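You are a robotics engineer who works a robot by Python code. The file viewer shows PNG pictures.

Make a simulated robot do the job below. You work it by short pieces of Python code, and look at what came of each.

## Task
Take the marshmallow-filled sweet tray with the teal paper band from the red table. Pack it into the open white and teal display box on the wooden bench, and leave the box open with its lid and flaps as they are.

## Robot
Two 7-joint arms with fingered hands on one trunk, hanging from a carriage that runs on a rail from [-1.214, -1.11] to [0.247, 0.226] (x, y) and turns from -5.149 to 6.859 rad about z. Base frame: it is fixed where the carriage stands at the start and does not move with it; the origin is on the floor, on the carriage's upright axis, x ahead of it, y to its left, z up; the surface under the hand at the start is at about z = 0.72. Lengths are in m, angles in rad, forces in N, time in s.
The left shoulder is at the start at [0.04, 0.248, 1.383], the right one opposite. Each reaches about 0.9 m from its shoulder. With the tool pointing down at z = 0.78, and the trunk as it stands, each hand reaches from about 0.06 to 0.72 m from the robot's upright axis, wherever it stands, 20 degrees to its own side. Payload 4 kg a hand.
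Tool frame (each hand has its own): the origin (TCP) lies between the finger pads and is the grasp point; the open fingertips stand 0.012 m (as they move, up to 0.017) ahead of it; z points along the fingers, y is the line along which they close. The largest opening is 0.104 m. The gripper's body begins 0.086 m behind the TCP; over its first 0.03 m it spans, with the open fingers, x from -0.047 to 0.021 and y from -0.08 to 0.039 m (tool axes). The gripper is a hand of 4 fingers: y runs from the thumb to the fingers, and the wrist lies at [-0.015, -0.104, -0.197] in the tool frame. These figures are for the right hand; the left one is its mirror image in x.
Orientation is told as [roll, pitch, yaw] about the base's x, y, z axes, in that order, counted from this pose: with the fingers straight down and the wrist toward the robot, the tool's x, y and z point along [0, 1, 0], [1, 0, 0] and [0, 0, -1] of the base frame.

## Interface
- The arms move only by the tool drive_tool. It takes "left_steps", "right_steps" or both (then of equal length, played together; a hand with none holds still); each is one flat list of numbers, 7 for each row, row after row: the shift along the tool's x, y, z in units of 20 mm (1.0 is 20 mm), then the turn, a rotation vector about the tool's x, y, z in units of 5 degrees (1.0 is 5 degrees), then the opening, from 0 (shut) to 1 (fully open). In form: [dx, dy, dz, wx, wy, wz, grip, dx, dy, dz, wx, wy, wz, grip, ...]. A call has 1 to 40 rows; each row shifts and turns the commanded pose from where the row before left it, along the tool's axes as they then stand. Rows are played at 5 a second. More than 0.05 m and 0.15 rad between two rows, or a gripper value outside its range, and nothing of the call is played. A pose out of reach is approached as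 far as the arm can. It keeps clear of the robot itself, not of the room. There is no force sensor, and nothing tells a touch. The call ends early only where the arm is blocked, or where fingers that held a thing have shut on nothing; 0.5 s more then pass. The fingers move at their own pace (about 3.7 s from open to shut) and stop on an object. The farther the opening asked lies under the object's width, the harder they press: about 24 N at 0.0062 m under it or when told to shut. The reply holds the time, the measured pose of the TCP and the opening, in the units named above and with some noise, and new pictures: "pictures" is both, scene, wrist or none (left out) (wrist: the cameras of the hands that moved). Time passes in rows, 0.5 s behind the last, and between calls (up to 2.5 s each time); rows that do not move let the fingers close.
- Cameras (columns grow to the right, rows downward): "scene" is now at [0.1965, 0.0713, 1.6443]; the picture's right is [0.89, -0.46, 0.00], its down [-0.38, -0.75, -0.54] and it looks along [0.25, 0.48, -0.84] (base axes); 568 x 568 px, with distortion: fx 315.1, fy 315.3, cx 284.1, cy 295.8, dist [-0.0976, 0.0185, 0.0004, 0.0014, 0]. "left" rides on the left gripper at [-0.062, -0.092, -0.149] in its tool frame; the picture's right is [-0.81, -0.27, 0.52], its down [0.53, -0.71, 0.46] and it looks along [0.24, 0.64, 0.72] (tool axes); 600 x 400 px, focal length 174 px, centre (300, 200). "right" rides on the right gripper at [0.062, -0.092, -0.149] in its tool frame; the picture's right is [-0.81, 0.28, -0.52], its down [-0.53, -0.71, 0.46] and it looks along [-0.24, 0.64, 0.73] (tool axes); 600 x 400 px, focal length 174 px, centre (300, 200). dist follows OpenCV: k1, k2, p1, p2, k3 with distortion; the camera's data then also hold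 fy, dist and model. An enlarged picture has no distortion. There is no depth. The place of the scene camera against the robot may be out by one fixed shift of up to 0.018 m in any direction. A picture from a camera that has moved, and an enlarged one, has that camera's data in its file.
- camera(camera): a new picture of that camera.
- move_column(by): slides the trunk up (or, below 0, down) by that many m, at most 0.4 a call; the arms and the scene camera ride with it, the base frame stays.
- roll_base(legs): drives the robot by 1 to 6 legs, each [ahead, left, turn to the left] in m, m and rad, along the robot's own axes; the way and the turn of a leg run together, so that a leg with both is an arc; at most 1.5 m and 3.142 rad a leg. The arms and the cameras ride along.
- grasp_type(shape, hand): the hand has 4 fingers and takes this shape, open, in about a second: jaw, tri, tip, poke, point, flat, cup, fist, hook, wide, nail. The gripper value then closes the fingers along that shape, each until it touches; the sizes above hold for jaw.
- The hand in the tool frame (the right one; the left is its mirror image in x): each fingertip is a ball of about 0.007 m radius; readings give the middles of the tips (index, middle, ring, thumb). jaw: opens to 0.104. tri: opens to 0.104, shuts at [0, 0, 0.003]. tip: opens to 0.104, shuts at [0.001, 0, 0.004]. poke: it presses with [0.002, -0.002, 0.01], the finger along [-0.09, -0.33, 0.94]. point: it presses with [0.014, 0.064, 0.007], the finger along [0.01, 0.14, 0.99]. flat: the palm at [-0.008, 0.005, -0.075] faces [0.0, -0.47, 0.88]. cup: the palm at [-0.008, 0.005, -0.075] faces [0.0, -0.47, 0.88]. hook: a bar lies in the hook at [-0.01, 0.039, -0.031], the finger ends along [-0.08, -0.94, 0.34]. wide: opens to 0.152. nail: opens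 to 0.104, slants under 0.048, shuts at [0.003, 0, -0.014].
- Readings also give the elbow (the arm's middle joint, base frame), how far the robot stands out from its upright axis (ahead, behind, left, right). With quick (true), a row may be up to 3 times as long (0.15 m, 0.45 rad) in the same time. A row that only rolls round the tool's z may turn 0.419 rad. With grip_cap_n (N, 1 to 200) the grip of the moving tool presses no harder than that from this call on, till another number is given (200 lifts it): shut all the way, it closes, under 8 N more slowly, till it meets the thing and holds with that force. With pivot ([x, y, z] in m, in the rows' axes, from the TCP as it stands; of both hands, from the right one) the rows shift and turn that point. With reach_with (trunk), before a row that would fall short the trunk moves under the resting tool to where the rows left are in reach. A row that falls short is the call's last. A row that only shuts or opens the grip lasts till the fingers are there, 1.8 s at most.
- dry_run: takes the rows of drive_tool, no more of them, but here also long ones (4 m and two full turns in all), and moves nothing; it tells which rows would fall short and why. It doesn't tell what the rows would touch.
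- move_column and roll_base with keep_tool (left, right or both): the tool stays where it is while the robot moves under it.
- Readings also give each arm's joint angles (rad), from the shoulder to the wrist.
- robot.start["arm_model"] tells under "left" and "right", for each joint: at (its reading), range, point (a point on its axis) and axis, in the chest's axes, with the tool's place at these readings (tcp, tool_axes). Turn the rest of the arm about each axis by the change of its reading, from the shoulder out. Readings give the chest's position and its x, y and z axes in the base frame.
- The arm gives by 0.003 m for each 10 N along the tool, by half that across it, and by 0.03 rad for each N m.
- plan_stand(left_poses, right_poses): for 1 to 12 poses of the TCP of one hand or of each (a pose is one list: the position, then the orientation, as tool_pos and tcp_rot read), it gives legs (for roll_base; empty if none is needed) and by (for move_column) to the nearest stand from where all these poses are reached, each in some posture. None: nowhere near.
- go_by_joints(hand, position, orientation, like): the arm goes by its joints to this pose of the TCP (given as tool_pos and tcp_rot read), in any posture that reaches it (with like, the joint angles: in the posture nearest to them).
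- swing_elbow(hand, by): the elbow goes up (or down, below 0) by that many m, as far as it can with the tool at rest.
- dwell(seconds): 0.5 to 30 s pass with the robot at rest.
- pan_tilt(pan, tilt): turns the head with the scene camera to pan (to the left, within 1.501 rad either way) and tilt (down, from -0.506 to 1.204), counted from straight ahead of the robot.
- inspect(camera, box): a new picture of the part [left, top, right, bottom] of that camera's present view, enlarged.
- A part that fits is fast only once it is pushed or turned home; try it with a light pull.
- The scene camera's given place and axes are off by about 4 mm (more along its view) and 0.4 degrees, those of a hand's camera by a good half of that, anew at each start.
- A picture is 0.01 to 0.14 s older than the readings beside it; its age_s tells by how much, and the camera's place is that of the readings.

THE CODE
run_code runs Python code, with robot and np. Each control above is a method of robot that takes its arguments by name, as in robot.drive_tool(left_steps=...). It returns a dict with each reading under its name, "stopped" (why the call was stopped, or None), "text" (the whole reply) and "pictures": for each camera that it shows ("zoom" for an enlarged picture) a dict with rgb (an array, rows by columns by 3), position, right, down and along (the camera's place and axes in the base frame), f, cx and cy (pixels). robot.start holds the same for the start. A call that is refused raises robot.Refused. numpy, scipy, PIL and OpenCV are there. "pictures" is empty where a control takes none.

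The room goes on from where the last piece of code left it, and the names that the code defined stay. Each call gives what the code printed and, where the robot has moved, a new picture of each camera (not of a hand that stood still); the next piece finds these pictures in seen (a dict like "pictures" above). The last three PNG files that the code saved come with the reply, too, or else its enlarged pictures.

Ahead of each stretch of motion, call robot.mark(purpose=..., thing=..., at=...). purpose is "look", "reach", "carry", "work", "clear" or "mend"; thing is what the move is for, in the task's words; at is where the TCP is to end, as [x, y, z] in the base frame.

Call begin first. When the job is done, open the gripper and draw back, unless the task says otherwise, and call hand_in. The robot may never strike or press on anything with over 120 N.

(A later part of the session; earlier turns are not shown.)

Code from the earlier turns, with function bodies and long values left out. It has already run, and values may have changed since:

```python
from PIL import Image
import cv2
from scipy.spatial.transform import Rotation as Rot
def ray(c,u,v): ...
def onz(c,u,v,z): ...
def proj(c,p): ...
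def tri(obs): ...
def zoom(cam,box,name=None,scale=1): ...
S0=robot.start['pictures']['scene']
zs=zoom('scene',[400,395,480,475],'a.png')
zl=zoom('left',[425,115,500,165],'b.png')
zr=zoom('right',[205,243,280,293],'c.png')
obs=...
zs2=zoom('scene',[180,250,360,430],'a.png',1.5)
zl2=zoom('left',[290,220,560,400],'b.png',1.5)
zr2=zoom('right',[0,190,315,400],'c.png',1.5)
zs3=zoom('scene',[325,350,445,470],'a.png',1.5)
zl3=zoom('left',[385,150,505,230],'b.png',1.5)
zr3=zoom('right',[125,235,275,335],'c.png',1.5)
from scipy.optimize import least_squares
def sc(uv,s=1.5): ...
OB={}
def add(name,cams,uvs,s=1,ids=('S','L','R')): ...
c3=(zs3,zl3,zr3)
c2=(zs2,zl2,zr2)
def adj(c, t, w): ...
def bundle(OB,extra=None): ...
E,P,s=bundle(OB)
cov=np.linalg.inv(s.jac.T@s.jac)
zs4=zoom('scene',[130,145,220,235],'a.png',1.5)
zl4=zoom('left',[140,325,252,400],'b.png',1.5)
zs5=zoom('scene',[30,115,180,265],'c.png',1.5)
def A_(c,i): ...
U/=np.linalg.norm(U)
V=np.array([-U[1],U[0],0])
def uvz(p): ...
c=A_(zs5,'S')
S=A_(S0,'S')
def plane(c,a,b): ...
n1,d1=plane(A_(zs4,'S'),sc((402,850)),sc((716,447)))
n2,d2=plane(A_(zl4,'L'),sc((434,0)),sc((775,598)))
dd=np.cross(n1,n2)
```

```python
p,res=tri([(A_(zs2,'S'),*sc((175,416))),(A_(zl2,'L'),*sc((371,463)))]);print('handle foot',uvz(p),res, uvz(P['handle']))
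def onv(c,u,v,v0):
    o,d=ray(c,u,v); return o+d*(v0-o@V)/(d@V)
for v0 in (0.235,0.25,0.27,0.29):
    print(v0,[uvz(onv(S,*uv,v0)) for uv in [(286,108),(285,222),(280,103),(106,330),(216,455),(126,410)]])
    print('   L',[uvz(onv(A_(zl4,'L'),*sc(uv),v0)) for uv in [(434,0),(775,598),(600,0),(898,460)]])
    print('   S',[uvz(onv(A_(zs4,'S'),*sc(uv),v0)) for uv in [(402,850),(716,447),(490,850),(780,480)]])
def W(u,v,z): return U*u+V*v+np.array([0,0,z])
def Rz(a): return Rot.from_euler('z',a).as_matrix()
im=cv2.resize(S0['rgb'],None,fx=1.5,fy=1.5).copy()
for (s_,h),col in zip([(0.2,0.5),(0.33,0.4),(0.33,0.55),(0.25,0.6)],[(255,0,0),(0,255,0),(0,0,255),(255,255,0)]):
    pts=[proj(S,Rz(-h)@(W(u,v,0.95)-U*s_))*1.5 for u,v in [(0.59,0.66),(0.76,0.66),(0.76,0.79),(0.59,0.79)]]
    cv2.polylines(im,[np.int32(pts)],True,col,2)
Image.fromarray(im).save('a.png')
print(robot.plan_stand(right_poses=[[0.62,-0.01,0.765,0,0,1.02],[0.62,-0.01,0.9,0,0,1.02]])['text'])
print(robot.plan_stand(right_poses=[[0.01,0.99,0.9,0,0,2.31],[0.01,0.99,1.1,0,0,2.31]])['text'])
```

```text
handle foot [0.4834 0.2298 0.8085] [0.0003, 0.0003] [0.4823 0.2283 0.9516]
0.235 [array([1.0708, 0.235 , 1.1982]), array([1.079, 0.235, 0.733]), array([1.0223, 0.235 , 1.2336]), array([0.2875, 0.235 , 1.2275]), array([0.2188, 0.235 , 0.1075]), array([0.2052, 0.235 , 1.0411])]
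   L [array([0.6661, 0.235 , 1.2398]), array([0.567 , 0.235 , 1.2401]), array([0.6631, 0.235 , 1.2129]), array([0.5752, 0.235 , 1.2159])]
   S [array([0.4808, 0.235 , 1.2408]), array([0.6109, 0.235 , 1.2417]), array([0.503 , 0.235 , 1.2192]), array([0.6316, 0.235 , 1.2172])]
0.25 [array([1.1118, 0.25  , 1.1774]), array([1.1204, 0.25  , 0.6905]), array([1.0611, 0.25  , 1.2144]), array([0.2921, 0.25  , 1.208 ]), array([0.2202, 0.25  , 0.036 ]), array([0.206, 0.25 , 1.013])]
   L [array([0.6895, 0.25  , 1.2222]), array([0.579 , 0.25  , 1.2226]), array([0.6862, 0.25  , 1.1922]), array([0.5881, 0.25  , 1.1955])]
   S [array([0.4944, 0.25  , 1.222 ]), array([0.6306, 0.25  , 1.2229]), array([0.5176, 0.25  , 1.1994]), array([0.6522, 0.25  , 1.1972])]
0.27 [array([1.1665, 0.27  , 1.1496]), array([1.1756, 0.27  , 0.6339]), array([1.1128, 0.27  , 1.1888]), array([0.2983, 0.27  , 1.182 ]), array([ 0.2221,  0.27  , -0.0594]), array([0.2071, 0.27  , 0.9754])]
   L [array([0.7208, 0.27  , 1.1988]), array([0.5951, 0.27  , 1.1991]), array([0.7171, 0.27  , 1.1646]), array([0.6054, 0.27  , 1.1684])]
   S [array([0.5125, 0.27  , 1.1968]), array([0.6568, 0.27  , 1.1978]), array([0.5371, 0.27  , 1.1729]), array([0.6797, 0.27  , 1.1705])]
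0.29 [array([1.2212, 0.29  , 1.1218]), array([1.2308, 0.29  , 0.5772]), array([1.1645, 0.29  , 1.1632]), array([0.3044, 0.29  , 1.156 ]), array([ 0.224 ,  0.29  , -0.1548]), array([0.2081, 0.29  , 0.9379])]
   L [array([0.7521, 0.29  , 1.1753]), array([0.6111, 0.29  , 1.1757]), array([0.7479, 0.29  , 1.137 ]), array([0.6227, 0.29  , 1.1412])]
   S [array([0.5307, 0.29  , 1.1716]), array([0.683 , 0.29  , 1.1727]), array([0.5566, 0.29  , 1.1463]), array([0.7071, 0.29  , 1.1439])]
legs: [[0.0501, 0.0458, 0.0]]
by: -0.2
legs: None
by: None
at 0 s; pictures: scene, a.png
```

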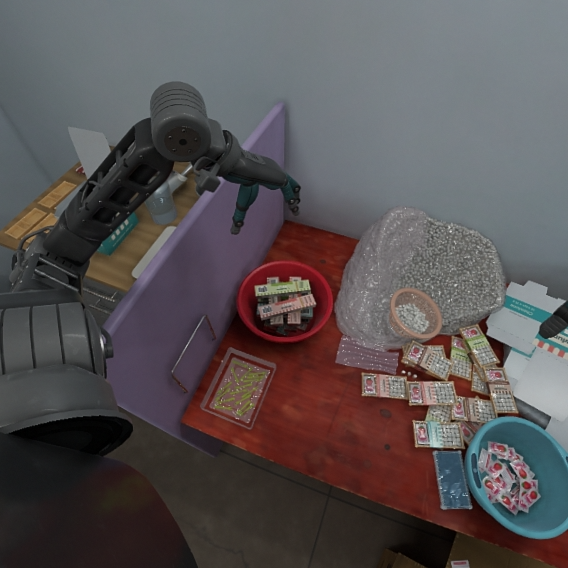

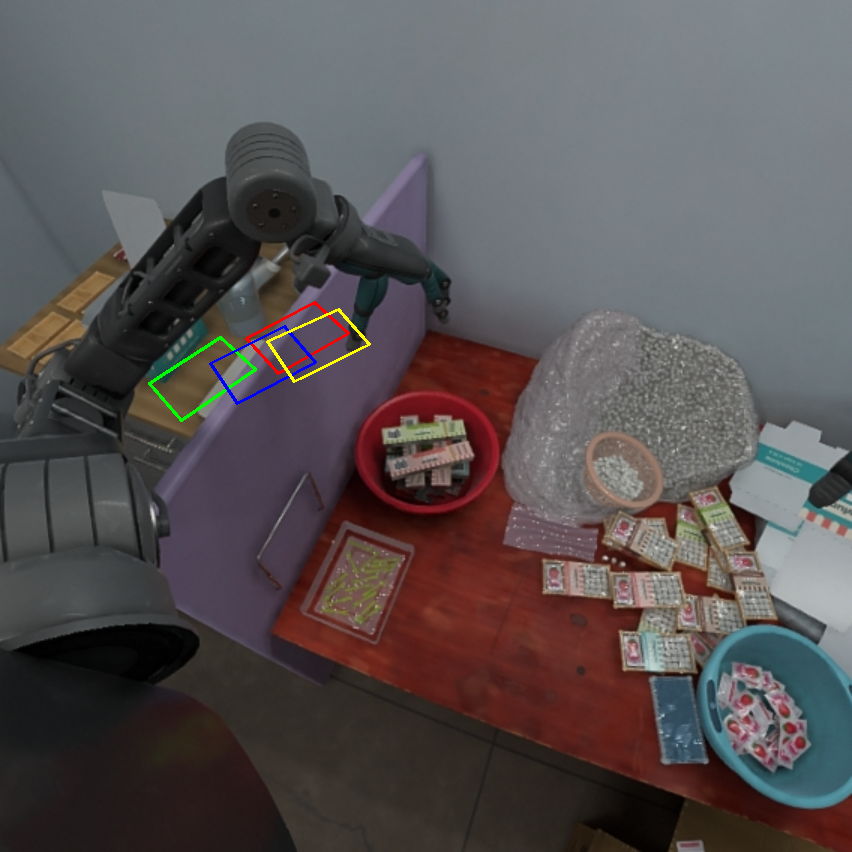

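```python
import time
t=time.time()
for hand in ('left','right'):
    for yaw in (2.31,0.74,1.5,-0.83,3.88):
        r=robot.plan_stand(**{hand+'_poses':[[0.01,0.99,0.92,0,0,yaw],[0.01,0.99,1.1,0,0,yaw]]})
        print(hand,yaw,r['legs'],r['by'],round(time.time()-t,1))
for hand in ('left','right'):
    for yaw in (1.02,-2.12,-0.55):
        r=robot.plan_stand(**{hand+'_poses':[[0.62,-0.01,0.765,0,0,yaw],[0.62,-0.01,0.9,0,0,yaw]]})
        print('pick',hand,yaw,r['legs'],r['by'],round(time.time()-t,1))
```

```text
left 2.31 [[0.1727, 0.1579, 0.0]] -0.1 0.4
left 0.74 [[0.2334, 0.2134, 0.0], [0.0, 0.0, 0.524]] -0.2 0.8
left 1.5 [[0.1727, 0.1579, 0.0]] -0.2 1.2
left -0.83 None None 1.5
left 3.88 [[0.2334, 0.2134, 0.0], [0.0, 0.0, 0.262]] -0.2 1.9
right 2.31 None None 2.3
right 0.74 None None 2.6
right 1.5 None None 3.0
right -0.83 None None 3.3
right 3.88 None None 3.7
pick left 1.02 [[0.0, 0.0, -0.524]] -0.2 4.1
pick left -2.12 [[0.0291, 0.0266, 0.0], [0.0, 0.0, -0.524]] -0.3 4.5
pick left -0.55 [[0.077, 0.0704, 0.0]] -0.2 4.8
pick right 1.02 [[0.0501, 0.0458, 0.0]] -0.2 5.2
pick right -2.12 [[0.1657, 0.1515, 0.0]] -0.2 5.6
pick right -0.55 [[0.0501, 0.0458, 0.0]] -0.2 6.0
at 0 s; pictures: scene
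```

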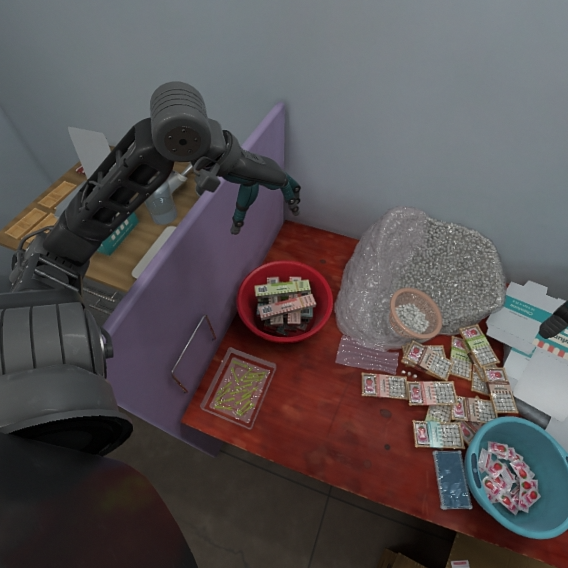

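```python
AM=robot.start['arm_model']
R0m=np.array([[0,1,0],[1,0,0],[0,0,-1.]]).T
def Rtool(rpy): return Rot.from_euler('xyz',rpy).as_matrix()@R0m
def rpy_of(R): return Rot.from_matrix(R@R0m.T).as_euler('xyz')
def fk(hand,q):
    m=AM[hand];R=np.eye(3);t=np.zeros(3);pts=[]
    for i in range(7):
        p=np.array(m['point'][i]);a=np.array(m['axis'][i]);a/=np.linalg.norm(a)
        pts.append(R@p+t)
        Ri=Rot.from_rotvec(a*(q[i]-m['at'][i])).as_matrix()
        t=R@(p-Ri@p)+t;R=R@Ri
    return R@np.array(m['tcp'])+t,R@np.array(m['tool_axes']).T,np.array(pts)
def ik(hand,p,R,s_,h,zc,q0,w=0.002):
    c=U*s_+np.array([0,0,zc]);Rb=Rz(h)
    pc=Rb.T@(np.array(p)-c);Rc=Rb.T@R
    rg=np.array(AM[hand]['range'])
    def f(q):
        t,Rr,_=fk(hand,q)
        return np.concatenate([t-pc,0.3*Rot.from_matrix(Rr@Rc.T).as_rotvec(),w*(q-q0)])
    s=least_squares(f,np.clip(q0,rg[:,0]+.03,rg[:,1]-.03),bounds=(rg[:,0]+.02,rg[:,1]-.02))
    t,Rr,pts=fk(hand,s.x)
    return s.x,np.linalg.norm(s.fun[:6]),(Rb@pts.T).T+c
q0=np.array(AM['right']['at'])
for zc in (1.384,1.46):
  for s_,h in [(0.2,0.5),(0.25,0.5),(0.32,0.5)]:
    q=q0.copy()
    pa=U*s_+Rz(h)@np.array([0.526,0.058,0])+[0,0,zc+0.023]
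    for a in np.linspace(0,1,12):
        q,e,pts=ik('right',pa*(1-a)+a*np.array([0.61,0,0.76]),Rtool([0,0,h*(1-a)+a*1.02]),s_,h,zc,q)
    print('pick',zc,s_,h,q,round(e,4),'elbow',uvz(pts[3]))
  for h in (2.3,2.5,2.7):
    q=q0.copy();s_=0.33
    pa=U*s_+Rz(h)@np.array([0.526,0.058,0])+[0,0,zc+0.023]
    for a in np.linspace(0,1,12):
        q,e,pts=ik('right',pa*(1-a)+a*W(0.65,0.72,0.9),Rtool([0,0,h*(1-a)+a*2.31]),s_,h,zc,q)
    print('place',zc,h,q,round(e,4),'sh',uvz(pts[1]),'elbow',uvz(pts[3]),'wr',uvz(pts[5]))
```

```text
pick 1.384 0.2 0.5 [ 0.0072  1.1218 -0.9764  1.6507 -2.8381  0.1663 -2.541 ] 0.0 elbow [ 0.1305 -0.5282  1.2203]
pick 1.384 0.25 0.5 [-0.3336  1.1166 -0.6721  1.7158 -2.8267  0.139  -2.6657] 0.0 elbow [ 0.1335 -0.5186  1.2253]
pick 1.384 0.32 0.5 [-0.7141  1.0737 -0.3665  1.7701 -2.8412  0.0634 -2.7783] 0.0 elbow [ 0.1494 -0.502   1.2409]
place 1.384 2.3 [ 1.105   0.5141 -1.5549  0.7534 -2.0106  0.5207 -2.665 ] 0.0 sh [0.5787 0.0371 1.384 ] elbow [0.7145 0.3018 1.2508] wr [0.6648 0.6155 1.0972]
place 1.384 2.5 [ 1.095   0.8928 -1.6473  1.0883 -2.1759  0.4943 -2.3193] 0.0 sh [0.5664 0.0858 1.384 ] elbow [0.758  0.3271 1.2778] wr [0.6648 0.6155 1.0972]
place 1.384 2.7 [ 1.0625  1.2128 -1.7222  1.2997 -2.3205  0.4378 -2.0448] 0.0 sh [0.5446 0.1311 1.384 ] elbow [0.7698 0.355  1.3108] wr [0.6648 0.6155 1.0972]
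pick 1.46 0.2 0.5 [ 0.0823  0.9243 -1.0682  1.3314 -2.8045  0.0322 -2.642 ] 0.0 elbow [ 0.1535 -0.4942  1.245 ]
pick 1.46 0.25 0.5 [-0.144   0.9445 -0.8708  1.4015 -2.7728  0.0092 -2.7741] 0.0 elbow [ 0.1602 -0.4901  1.25  ]
pick 1.46 0.32 0.5 [-0.4194  0.9478 -0.6611  1.4588 -2.7247 -0.0584 -2.9282] 0.0 elbow [ 0.1801 -0.4813  1.2632]
place 1.46 2.3 [ 1.0308  0.2849 -1.7036  0.3368 -1.6019  0.3327 -2.982 ] 0.0109 sh [0.5787 0.0371 1.46  ] elbow [0.6438 0.3087 1.292 ] wr [0.6604 0.6049 1.101 ]
place 1.46 2.5 [ 0.9931  0.7058 -1.6888  0.7719 -2.054   0.3251 -2.4233] 0.0001 sh [0.5664 0.0858 1.46  ] elbow [0.7087 0.3385 1.3113] wr [0.6648 0.6155 1.0972]
place 1.46 2.7 [ 0.965   1.0337 -1.7885  1.0421 -2.4068  0.2833 -1.8974] 0.0 sh [0.5446 0.1311 1.46  ] elbow [0.7301 0.3733 1.3453] wr [0.6648 0.6155 1.0972]
at 0 s; pictures: none, as the robot has not moved
```

```python
robot.mark(purpose='reach',thing='sweet tray with the teal paper band',at=[0.61,0.0,0.765])
r=robot.move_column(by=0.06);print(r['stopped'],r['chest position'])
th=0.5;d=0.19/(np.sin(th/2)/(th/2));a=0.7407-th/2
r=robot.roll_base(legs=[[d*np.cos(a),d*np.sin(a),th]]);print(r['text'])
last=r
Image.fromarray(robot.camera(camera='left')['pictures']['left']['rgb']).save('a.png')
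```

```text
None [0.001, 0.0005, 1.4436]
time_s: 3.3
left_tool_pos: [0.2432, 0.6969, 1.3063]
left_tcp_rot: [0.001, 0.0, 0.496]
left_grip_width: 0.1035
left_shape: jaw
left_fingertips: [[-0.0062, 0.0583, 0.0025], [0.0109, 0.0588, 0.004], [0.0278, 0.0598, 0.0], [-0.0006, -0.0597, 0.0025]]
left_joint angles: [-0.466, 0.972, 0.976, 2.367, 1.25, -1.609, 0.267]
left_elbow: [-0.1272, 0.5901, 1.2917]
right_tool_pos: [0.5767, 0.431, 1.467]
right_tcp_rot: [-0.001, 0.001, 0.495]
right_grip_width: 0.1038
right_shape: jaw
right_fingertips: [[0.006, 0.0577, 0.0031], [-0.0112, 0.0592, 0.0043], [-0.0282, 0.059, 0.0005], [-0.0006, -0.059, 0.0017]]
right_joint angles: [1.848, 0.187, -1.285, 1.536, -1.946, 1.759, -1.88]
right_elbow: [0.5808, 0.049, 1.5401]
trunk travel left (down, up): [-0.565, 0.198]
robot x, y, heading: [0.1416, 0.131, 0.5]
stands out: [0.603, 0.098, 0.603, 0.349]
chest position: [0.1401, 0.1293, 1.4426]
chest axes: [[0.8793, 0.4762, 0.0001], [-0.4762, 0.8793, 0.0001], [0.0, -0.0001, 1.0]]
head pan, tilt: [1.098, 0.998]
at 3 s; pictures: scene, right, left, a.png
```

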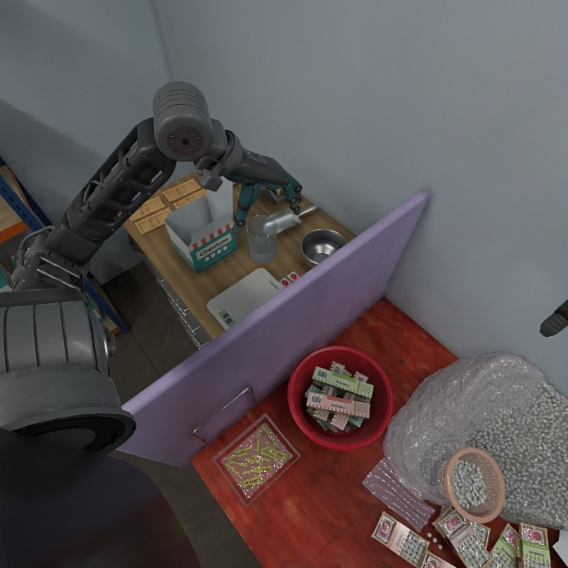

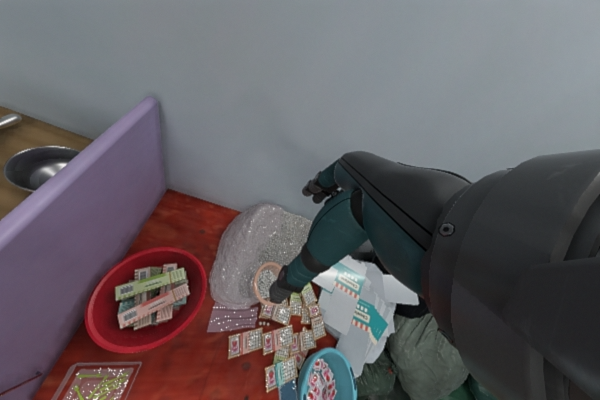

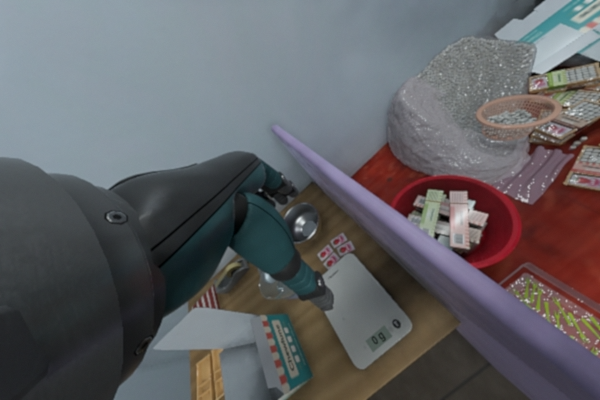

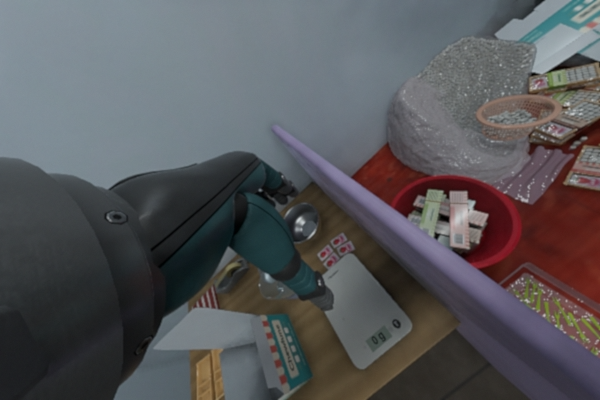

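```python
S1,L1,R1=seen['scene'],seen['left'],seen['right']
bs=zoom('scene',[152,175,256,279],'a.png',1.5)
bl=zoom('left',[145,280,325,400],'b.png',1.5)
tr=zoom('right',[225,325,337,400],'c.png',1.5)
```

```text
at 3 s; pictures: a.png, b.png, c.png
```

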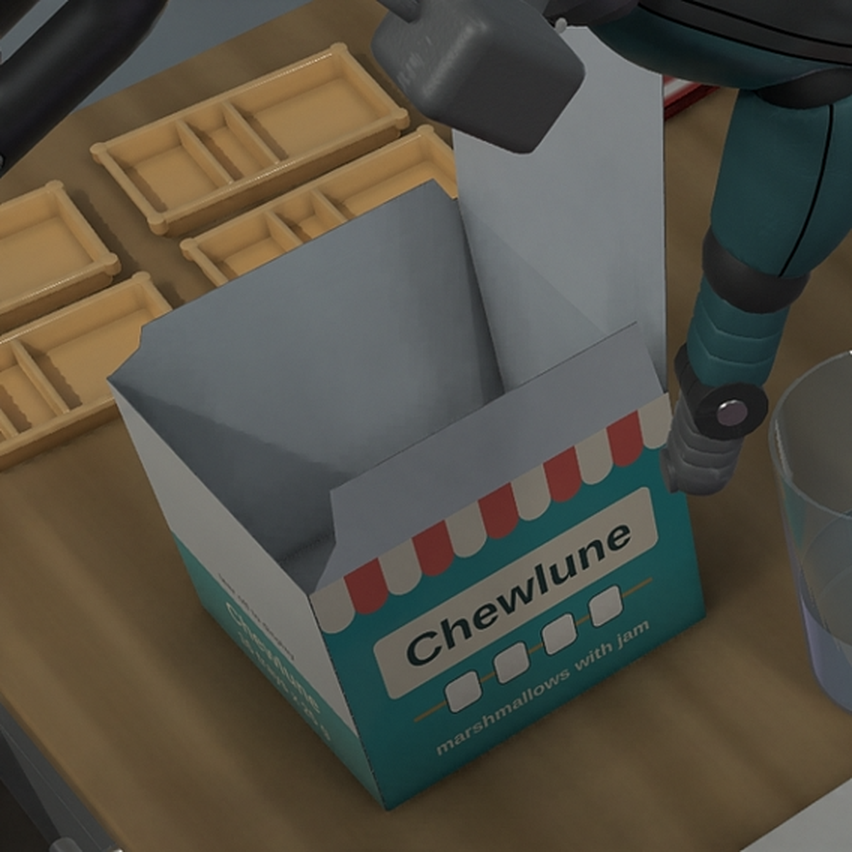

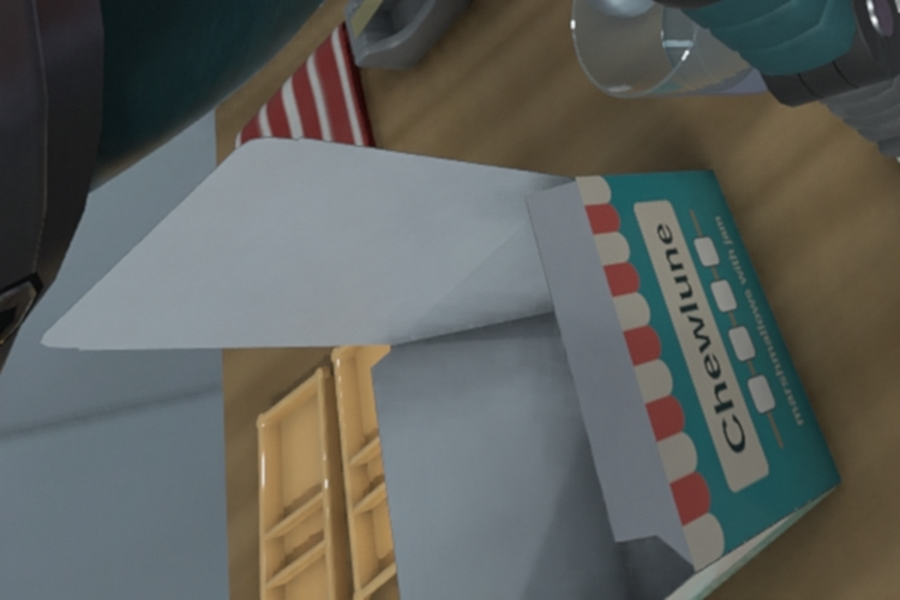

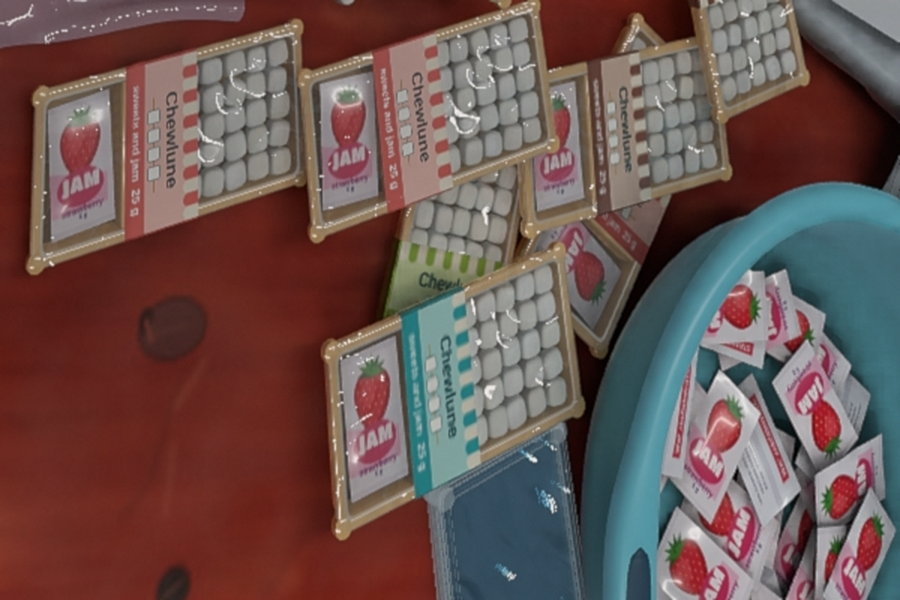

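```python
cb=(bs,bl,zs5);ib=('S','L','S')
add('b00',cb,[(387,810),(840,484),(487,785)],1.5,ib)
add('b10',cb,[(706,613),(712,170),(637,616)],1.5,ib)
add('t00',cb,[(310,596),(695,571),None],1.5,ib)
add('t10',cb,[(668,393),(577,177),None],1.5,ib)
add('f00',cb,[(331,490),(616,541),None],1.5,ib)
add('f10',cb,[(635,322),(526,197),None],1.5,ib)
add('f11',cb,[(433,180),(372,368),(338,394)],1.5,ib)
add('t11',cb,[(458,199),(390,345),None],1.5,ib)
add('f01',cb,[(142,328),None,(183,526)],1.5,ib)
add('t01',cb,[(107,379),None,(172,568)],1.5,ib)
add('lid1',cb,[None,(42,343),(228,98)],1.5,ib)
add('e1',cb,[(339,50),(262,420),(226,395)],1.5,ib)
add('e2',cb,[(402,117),(323,373),(293,419)],1.5,ib)
for k,uv in dict(A=(330,350),B=(342,530),C=(577,408),D=(558,250),knot1=(173,328),p1A=(41,96),p1B=(35,265),p1D=(296,27),p2B=(317,234),brownB=(529,231),red=(599,351)).items(): add(k,[tr],[uv],1.5,'R')
E,P,s=bundle(OB)
print(E,s.cost,len(s.fun)-len(s.x))
for k in P: print(k,P[k],uvz(P[k]))
```

```text
{'S': array([-0.0014,  0.0039, -0.0065, -0.0008,  0.0105, -0.0058]), 'L': array([-0.0016,  0.0001,  0.0041, -0.0041, -0.0002,  0.0069]), 'R': array([-0.0014, -0.0002, -0.0038, -0.0052, -0.0011, -0.0007])} 76.9184832145983 117
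A [0.594  0.0441 0.7553] [ 0.4682 -0.3683  0.7553]
B [ 0.5595 -0.0097  0.7582] [ 0.4063 -0.3847  0.7582]
C [ 0.6705 -0.078   0.7574] [ 0.4421 -0.51    0.7574]
D [ 0.7042 -0.0235  0.7563] [ 0.5038 -0.4926  0.7563]
blue1 [ 0.6007 -0.049   0.745 ] [ 0.4102 -0.4415  0.745 ]
blue2 [ 0.6605 -0.0828  0.7446] [ 0.4315 -0.5068  0.7446]
brownB [ 0.6971 -0.0032  0.7589] [ 0.5123 -0.4728  0.7589]
red [ 0.6969 -0.0801  0.744 ] [ 0.4602 -0.5294  0.744 ]
knot1 [0.5485 0.1005 0.7279] [ 0.4726 -0.2959  0.7279]
knot2 [0.4987 0.0248 0.7278] [ 0.3848 -0.3183  0.7278]
knot3 [0.4267 0.0156 0.7279] [ 0.3255 -0.2764  0.7279]
p1A [0.551  0.2277 0.7409] [ 0.5603 -0.2038  0.7409]
p1B [0.5156 0.1748 0.7425] [ 0.4985 -0.2189  0.7425]
p1D [0.6601 0.1568 0.7402] [ 0.5929 -0.3297  0.7402]
p2B [0.6144 0.0864 0.759 ] [ 0.5117 -0.3509  0.759 ]
sheet [0.5008 0.2982 0.7283] [ 0.5708 -0.1178  0.7283]
m1 [0.6676 0.174  0.7331] [ 0.6101 -0.3221  0.7331]
m3 [0.6907 0.1468 0.7335] [ 0.6088 -0.3578  0.7335]
gtr [0.5317 0.5395 0.8459] [0.7565 0.0393 0.8459]
gbr [0.5199 0.5046 0.8459] [0.7242 0.0215 0.8459]
ptr [0.5154 0.4887 0.845 ] [0.7101 0.0129 0.845 ]
pbr [0.5088 0.4522 0.8442] [ 0.6806 -0.0096  0.8442]
pbl [0.3431 0.4845 0.8422] [0.5801 0.126  0.8422]
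forkend [0.2206 0.4451 0.7259] [0.4631 0.1796 0.7259]
forkend2 [0.121  0.3414 0.7245] [0.3197 0.1703 0.7245]
knot4 [0.6725 0.6585 0.7279] [0.9406 0.0321 0.7279]
handle [0.2    0.4996 0.9446] [0.4848 0.2337 0.9446]
b00 [-0.005   0.8707  0.9009] [0.5839 0.646  0.9009]
b10 [0.1138 0.9788 0.9008] [0.7446 0.6455 0.9008]
t00 [-0.0008  0.8664  1.0361] [0.5841 0.64   1.0361]
t10 [0.1162 0.9677 1.04  ] [0.7388 0.6357 1.04  ]
f00 [0.0163 0.8753 1.0808] [0.6027 0.635  1.0808]
f10 [0.1111 0.9581 1.0838] [0.7285 0.6321 1.0838]
f11 [0.0076 1.0855 1.039 ] [0.7381 0.7959 1.039 ]
t11 [0.0226 1.0682 1.0456] [0.7375 0.773  1.0456]
f01 [-0.0873  0.9933  1.0426] [0.6059 0.7919 1.0426]
t01 [-0.1032  0.9818  1.0269] [0.5864 0.7942 1.0269]
lid1 [0.0395 1.0925 1.2075] [0.7664 0.7796 1.2075]
e1 [-0.1079  1.3409  0.9082] [0.8253 1.0624 0.9082]
e2 [-0.0663  1.2864  0.91  ] [0.8192 0.994  0.91  ]
at 3 s; pictures: none, as the robot has not moved
```

```python
hs=zoom('scene',[185,115,310,240],'a.png',1.8)
bs2=zoom('scene',[158,190,222,254],'b.png',1.5)
hl=zoom('left',[180,140,450,320],'c.png',1.5)
```

```text
at 3 s; pictures: a.png, b.png, c.png
```

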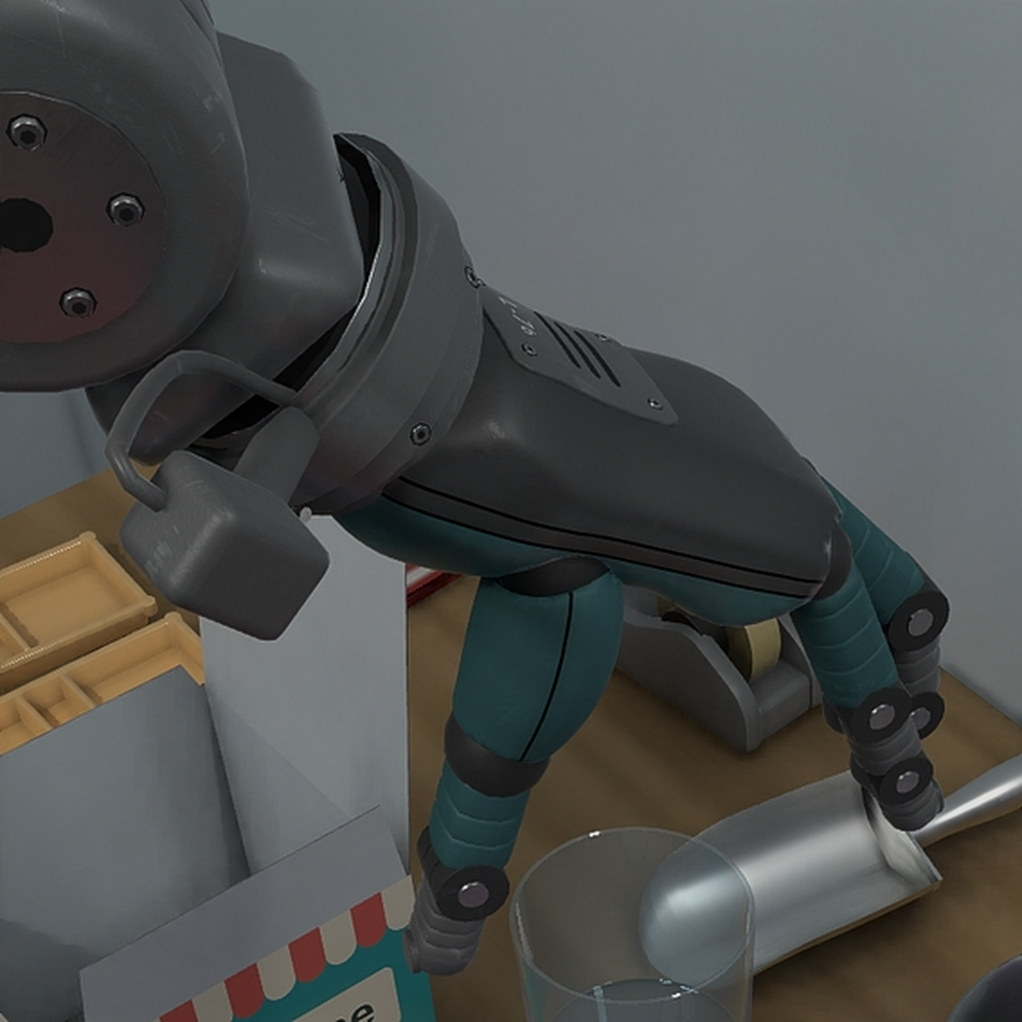

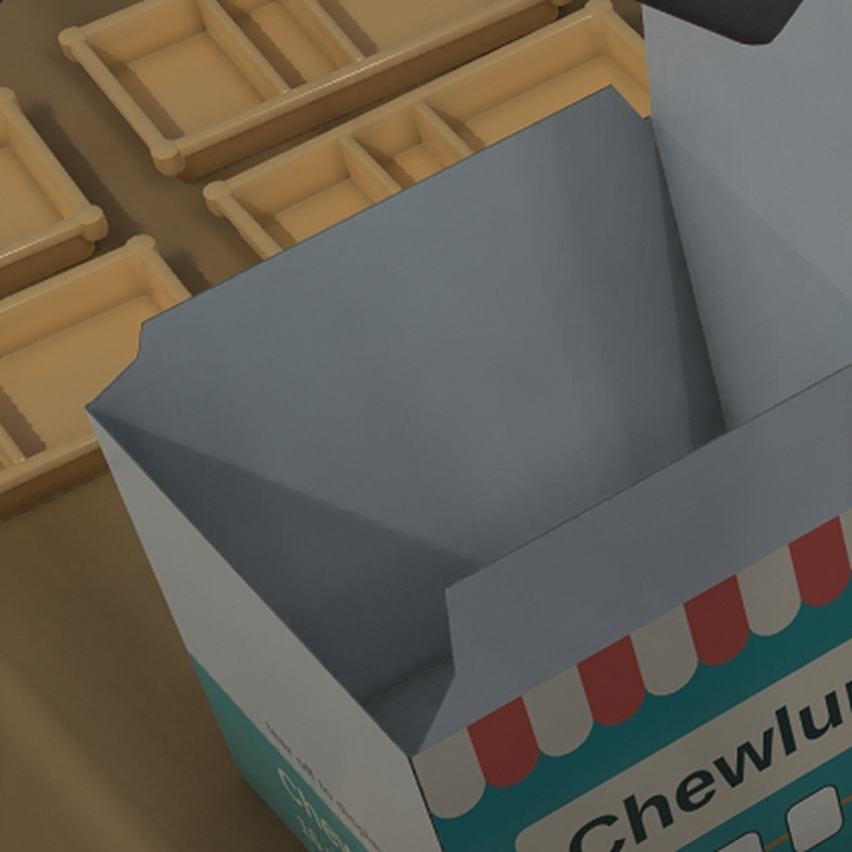

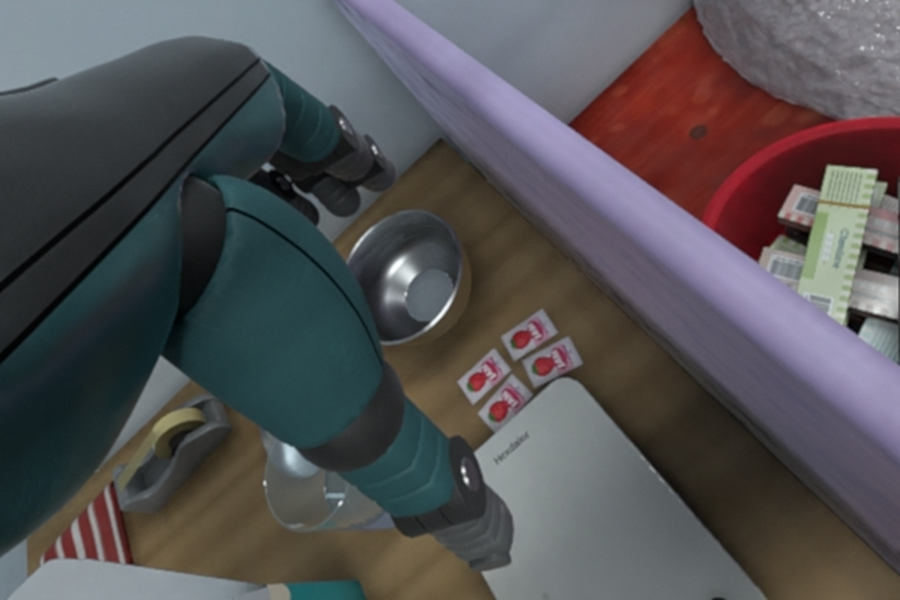

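```python
Rl=Rtool(last['left_tcp_rot']);pl=np.array(last['left_tool_pos'])
c=A_(hs,'S')
for n,t in zip(['idx','mid','ring','thumb','cam','wrist'],list(last['left_fingertips'])+[[-0.062,-0.092,-0.149],[0.015,-0.104,-0.197]]):
    print(n,proj(c,pl+Rl@np.array(t))*1.8,proj(hs,pl+Rl@np.array(t))*1.8)
def ontool(c,uv,x):
    o,d=ray(c,*sc(uv,1.8));o=Rl.T@(o-pl);d=Rl.T@d;return o+d*(x-o[0])/d[0]
for n,uv,x in [('thumbtip',(442,945),0),('thumbDIP',(474,893),-0.008),('thDIPback',(420,850),0),('thMCPback',(446,745),0),('thbase back',(481,580),0),('heel',(380,555),0.0),('heel2',(335,515),0.0),('idxtip',(912,805),-0.006),('idxDIP',(906,782),-0.013),('idxPIP',(881,715),-0.014),('idxMCP',(850,560),-0.005),('midPIP',(919,620),0.003),('midDIP',(921,714),0.004),('knuckle',(805,460),0.012),('back',(700,365),0.03),('back2',(490,290),0.02),('cuff top',(360,135),0.025),('cuff2',(470,250),0.025),('camlow',(275,640),-0.07),('camfront',(330,565),-0.06),('camback',(120,540),-0.06),('camtop',(185,450),-0.06)]:
    print(n,ontool(c,uv,x))
```

```text
idx [910.736  818.2783] [928.068  828.8792]
mid [878.7078 778.0886] [895.4979 788.3648]
ring [850.4805 721.3528] [866.6538 731.1872]
thumb [442.6804 964.0921] [455.6376 980.6562]
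cam [293.7609 608.3641] [298.2492 626.0403]
wrist [-4.1261 86.3654] [ -6.2446 100.2259]
thumbtip [ 0.     -0.0591 -0.0029]
thumbDIP [-0.008  -0.0524 -0.0229]
thDIPback [ 0.     -0.0606 -0.0321]
thMCPback [ 0.     -0.0515 -0.0574]
thbase back [ 0.     -0.0396 -0.094 ]
heel [ 0.     -0.059  -0.1062]
heel2 [ 0.     -0.0663 -0.1173]
idxtip [-0.006   0.0584 -0.0016]
idxDIP [-0.013   0.0522 -0.0167]
idxPIP [-0.014   0.0442 -0.0399]
idxMCP [-0.005   0.0401 -0.0754]
midPIP [ 0.003   0.0626 -0.0467]
midDIP [ 0.004   0.0653 -0.0185]
knuckle [ 0.012   0.038  -0.0891]
back [ 0.03    0.0228 -0.1044]
back2 [ 0.02   -0.0244 -0.139 ]
cuff top [ 0.025  -0.0435 -0.17  ]
cuff2 [ 0.025  -0.0257 -0.1444]
camlow [-0.07   -0.0979 -0.1508]
camfront [-0.06   -0.0845 -0.1534]
camback [-0.06   -0.1157 -0.1682]
camtop [-0.06   -0.103  -0.1796]
at 3 s; pictures: none, as the robot has not moved
```

```python
def boxpts(b):
    u0,v0,z0,ya,L,Wd,H,fl,a0,a1,i0,i1=b
    e1=Rz(ya)@U;e2=Rz(ya)@V;o=W(u0,v0,z0);Z=np.array([0,0,1.])
    d={}
    for i in (0,1):
        for j in (0,1):
            d[f'b{i}{j}']=o+i*L*e1+j*Wd*e2;d[f't{i}{j}']=d[f'b{i}{j}']+H*Z
            a=(a0,a1)[j];sg=(-1,1)[j]
            d[f'f{i}{j}']=d[f't{i}{j}']+(i0 if i==0 else -i1)*e1+fl*(np.cos(a)*Z+sg*np.sin(a)*e2)
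    return d
OB['t11']=[o for o in OB['t11'] if o[0]=='L']
add('t11',[bs2],[(648,119)],1.5,'S')
add('b01',[bs2],[(241,781)],1.5,'S')
BO={k:OB[k] for k in ['b00','b10','b01','t00','t10','t01','t11','f00','f10','f01','f11']}
def fb(b,EE=E,BO=BO):
    d=boxpts(b);r=[]
    for k in BO:
        for i,c,uv in BO[k]: r+=list((proj(adj(c,EE[i][:3],EE[i][3:]),d[k])-uv)/c['f']*1000)
    return np.array(r)
sb=least_squares(fb,[0.584,0.64,0.9,0,0.158,0.14,0.137,0.045,0.1,0.5,0.02,0.01],loss='soft_l1')
print(sb.x);d=boxpts(sb.x)
for k in BO:
    for i,c,uv in BO[k]: print(k,i,(proj(A_(c,i),d[k])-uv)/c['f']*1000)
def drawbox(c,i,b,name,s=1.5):
    d=boxpts(b);im=cv2.resize(c['rgb'],None,fx=s,fy=s,interpolation=cv2.INTER_CUBIC).copy();ca=A_(c,i)
    for ch in ['b00 b10 b11 b01 b00 t00 t10 t11 t01 t00 f00 f10 t10 b10','b01 t01 f01 f11 t11 b11']:
        cv2.polylines(im,[np.int32([proj(ca,d[k])*s for k in ch.split()])],False,(255,255,0),1)
    Image.fromarray(im).save(name)
drawbox(bs,'S',sb.x,'a.png');drawbox(bl,'L',sb.x,'b.png');drawbox(zs5,'S',sb.x,'c.png')
```

```text
[ 0.5849  0.6465  0.899   0.0046  0.1609  0.1454  0.1291  0.0436  0.0831
 -0.6173  0.019   0.0176]
b00 S [-0.6469  0.839 ]
b00 L [ 0.1636 -3.8698]
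b00 S [0.8375 0.0058]
b10 S [-0.683   0.7824]
b10 L [-1.687 -0.221]
b10 S [ 0.8917 -0.4488]
b01 S [-1.8249 -1.6657]
t00 S [-1.5324  1.0512]
t00 L [-0.4331 -0.3187]
t10 S [-0.6636 -0.3465]
t10 L [-4.4524 -0.5407]
t01 S [-1.4865  1.2717]
t01 S [-0.5712  1.2032]
t11 L [0.5658 1.0198]
t11 S [-0.5008  0.1496]
f00 S [-1.3176  1.7073]
f00 L [0.228  0.4071]
f10 S [-6.6906  4.1112]
f10 L [ 2.6564 16.4102]
f01 S [ 4.3561 -1.6606]
f01 S [  5.5856 -10.3829]
f11 S [ 0.7408 -0.2979]
f11 L [-1.1079 -1.4437]
f11 S [ 3.846  -9.1426]
at 3 s; pictures: a.png, b.png, c.png
```

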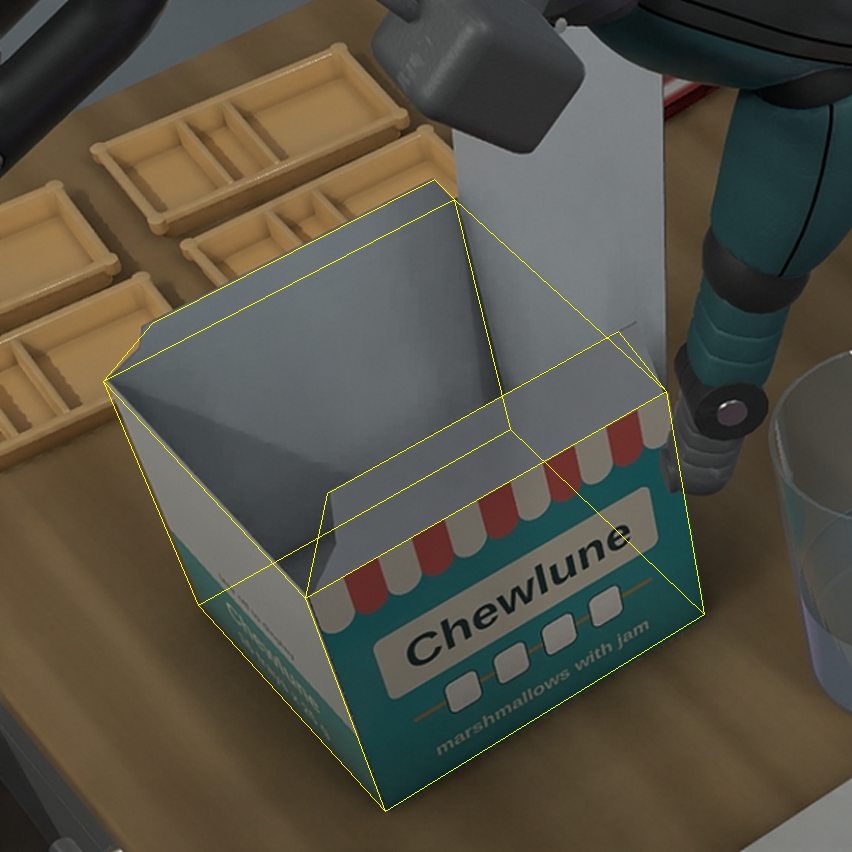

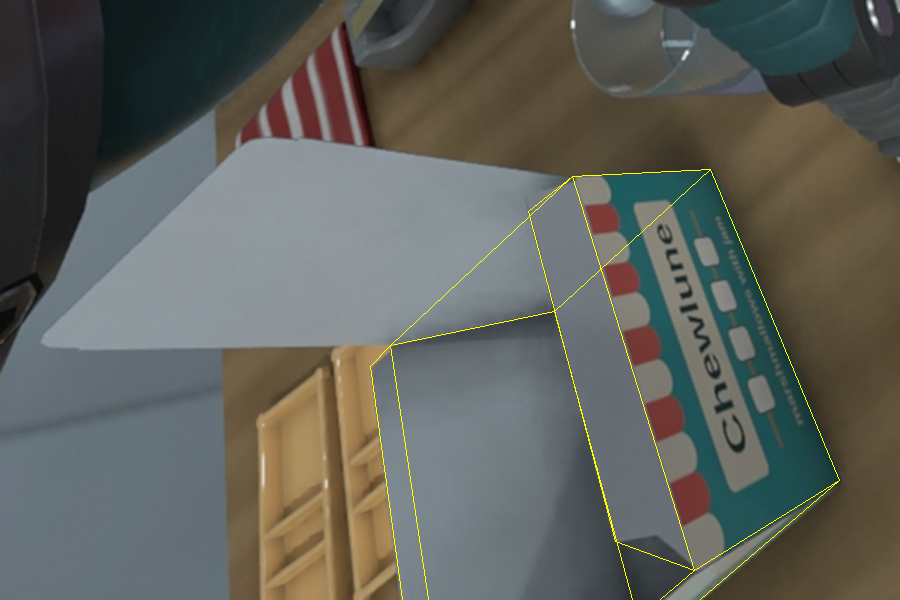

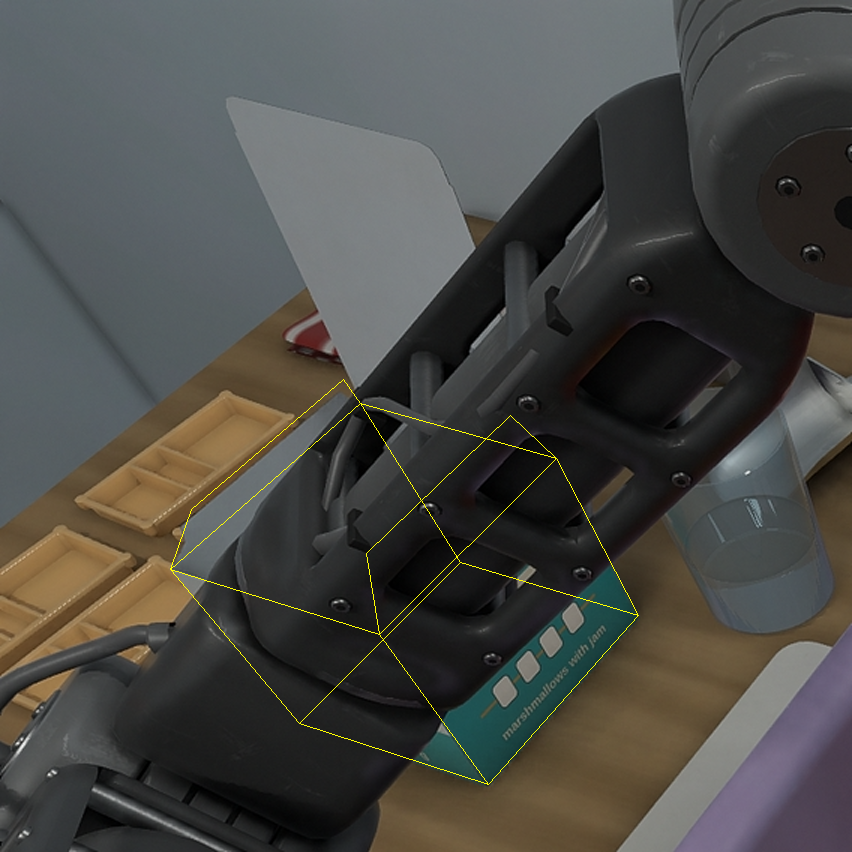

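```python
from scipy.spatial.transform import Slerp
def cur(r,hand='right'): return np.array(r[hand+'_tool_pos']),Rtool(r[hand+'_tcp_rot'])
def rows_from(p,R,poses):
    out=[]
    for q,Q,g in poses:
        out+=list(R.T@(q-p)/0.02)+list(np.degrees(Rot.from_matrix(R.T@Q).as_rotvec())/5)+[float(g)]
        p,R=q,Q
    return [float(x) for x in out]
def ease(n):
    t=np.arange(1,n+1)/n
    v=np.minimum(1,np.minimum((np.arange(n)+.6)/(0.25*n),(n-np.arange(n)-.4)/(0.3*n)))
    return np.cumsum(v)/v.sum()
def line(p,R,q,Q,g0,g1,n):
    sl=Slerp([0,1],Rot.from_matrix([R,Q]))
    return [(p+(q-p)*a,sl(min(a,1)).as_matrix(),g0+(g1-g0)*a) for a in ease(n)]
def trayframe(P):
    ctr=(P['A']+P['B']+P['C']+P['D'])/4
    ex=P['A']+P['B']-P['C']-P['D'];L=np.linalg.norm(ex)/2;ex/=np.linalg.norm(ex)
    ey=P['A']+P['D']-P['B']-P['C'];Wd=np.linalg.norm(ey)/2;ey-=ex*(ey@ex);ey/=np.linalg.norm(ey)
    return ctr,np.array([ex,ey,np.cross(ex,ey)]).T,L,Wd
ctr,RT,TL,TW=trayframe(P);print(ctr,rpy_of(RT),TL,TW)
yaw=rpy_of(RT)[2]
Rg=Rtool([0,0,yaw])
pg=ctr+RT[:,0]*0.021
pre=pg+[0,0,0.10]
p,R=cur(last)
rows=rows_from(p,R,line(p,R,pre,Rg,1,0.9,22))
print(np.abs(np.array(rows).reshape(-1,7)).max(0))
print(robot.dry_run(right_steps=rows)['text'])
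rows2=rows_from(p,R,line(p,R,pre,Rg,1,0.9,22)+line(pre,Rg,pg,Rg,.9,.9,5))
print(robot.dry_run(right_steps=rows2))
```

```text
[ 0.6321 -0.0168  0.7568] [-0.0008  0.0314  1.0195] 0.1298202936345214 0.06408646511196879
[1.1962 0.9807 1.887  0.0009 0.0005 0.3714 0.9993]
every row is in reach
right fingertips at the last pose, as now bent (base frame): [[0.64, 0.047, 0.854], [0.655, 0.039, 0.853], [0.669, 0.03, 0.857], [0.584, -0.056, 0.855]]
{'stopped': None, 'text': 'every row is in reach\nright fingertips at the last pose, as now bent (base frame): [[0.64, 0.047, 0.754], [0.655, 0.039, 0.753], [0.669, 0.03, 0.757], [0.584, -0.056, 0.755]]', 'every row is in reach': '', 'right fingertips at the last pose, as now bent (base frame)': [[0.64, 0.047, 0.754], [0.655, 0.039, 0.753], [0.669, 0.03, 0.757], [0.584, -0.056, 0.755]], 'pictures': {}}
at 3 s; pictures: scene
```

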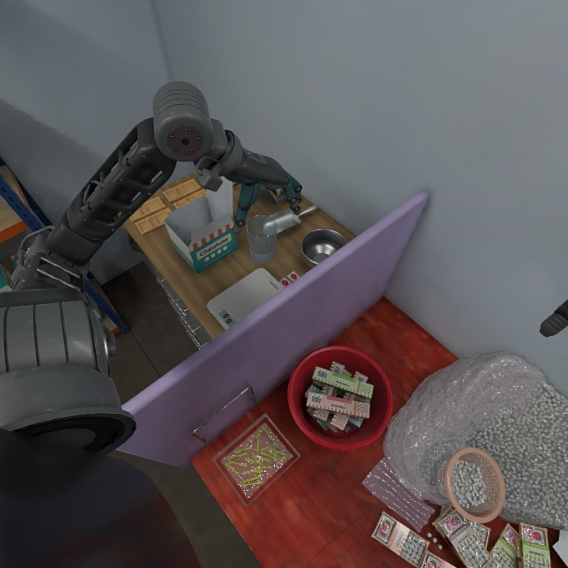

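```python
robot.mark(purpose='reach',thing='sweet tray with the teal paper band',at=[float(x) for x in pg])
last=robot.pan_tilt(pan=-0.9,tilt=1.0)
hs2=zoom('scene',[280,290,390,400],'c.png',1.5)
pre=pg+[0,0,0.07]
p,R=cur(last)
last=robot.drive_tool(right_steps=rows_from(p,R,line(p,R,pre,Rg,1,0.88,22)),pictures='both');print(last['text'])
c=last['pictures']['right'];print([proj(c,P[k]) for k in 'ABCD'])
m=proj(c,ctr)
g1=zoom('right',[m[0]-75,m[1]-50,m[0]+75,m[1]+50],'a.png',1.5)
m=proj(A_(last['pictures']['scene'],'S'),ctr)
g1s=zoom('scene',[m[0]-55,m[1]-55,m[0]+55,m[1]+55],'b.png',1.5)
```

```text
time_s: 10.9
left_tool_pos: [0.2434, 0.6972, 1.3063]
left_tcp_rot: [0.001, 0.0, 0.496]
left_grip_width: 0.1035
left_shape: jaw
left_fingertips: [[-0.0062, 0.0583, 0.0025], [0.0109, 0.0588, 0.004], [0.0278, 0.0598, 0.0], [-0.0006, -0.0597, 0.0025]]
left_joint angles: [-0.464, 0.976, 0.977, 2.367, 1.251, -1.611, 0.269]
left_elbow: [-0.125, 0.5881, 1.2912]
right_tool_pos: [0.6141, -0.0059, 0.8252]
right_tcp_rot: [0.002, 0.004, 1.025]
right_grip_width: 0.0923
right_shape: jaw
right_fingertips: [[0.0054, 0.0527, 0.004], [-0.0111, 0.0531, 0.0045], [-0.0269, 0.0544, -0.0002], [-0.0002, -0.054, 0.0034]]
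right_joint angles: [0.093, 1.147, -1.054, 1.649, -2.759, 0.162, -2.578]
right_elbow: [0.4562, -0.3104, 1.2865]
right joints allow a turn about the tool's z of: [0.349, 0.0]
trunk travel left (down, up): [-0.565, 0.198]
robot x, y, heading: [0.142, 0.1313, 0.501]
stands out: [0.438, 0.098, 0.604, 0.607]
chest position: [0.1417, 0.1295, 1.4424]
chest axes: [[0.8791, 0.4766, 0.0], [-0.4766, 0.8791, 0.0], [0.0, 0.0, 1.0]]
head pan, tilt: [-0.899, 0.998]
[array([254.7815, 213.5995]), array([229.9122, 254.4009]), array([318.3447, 299.3186]), array([326.6469, 255.4664])]
at 11 s; pictures: scene, right, c.png, a.png, b.png
```

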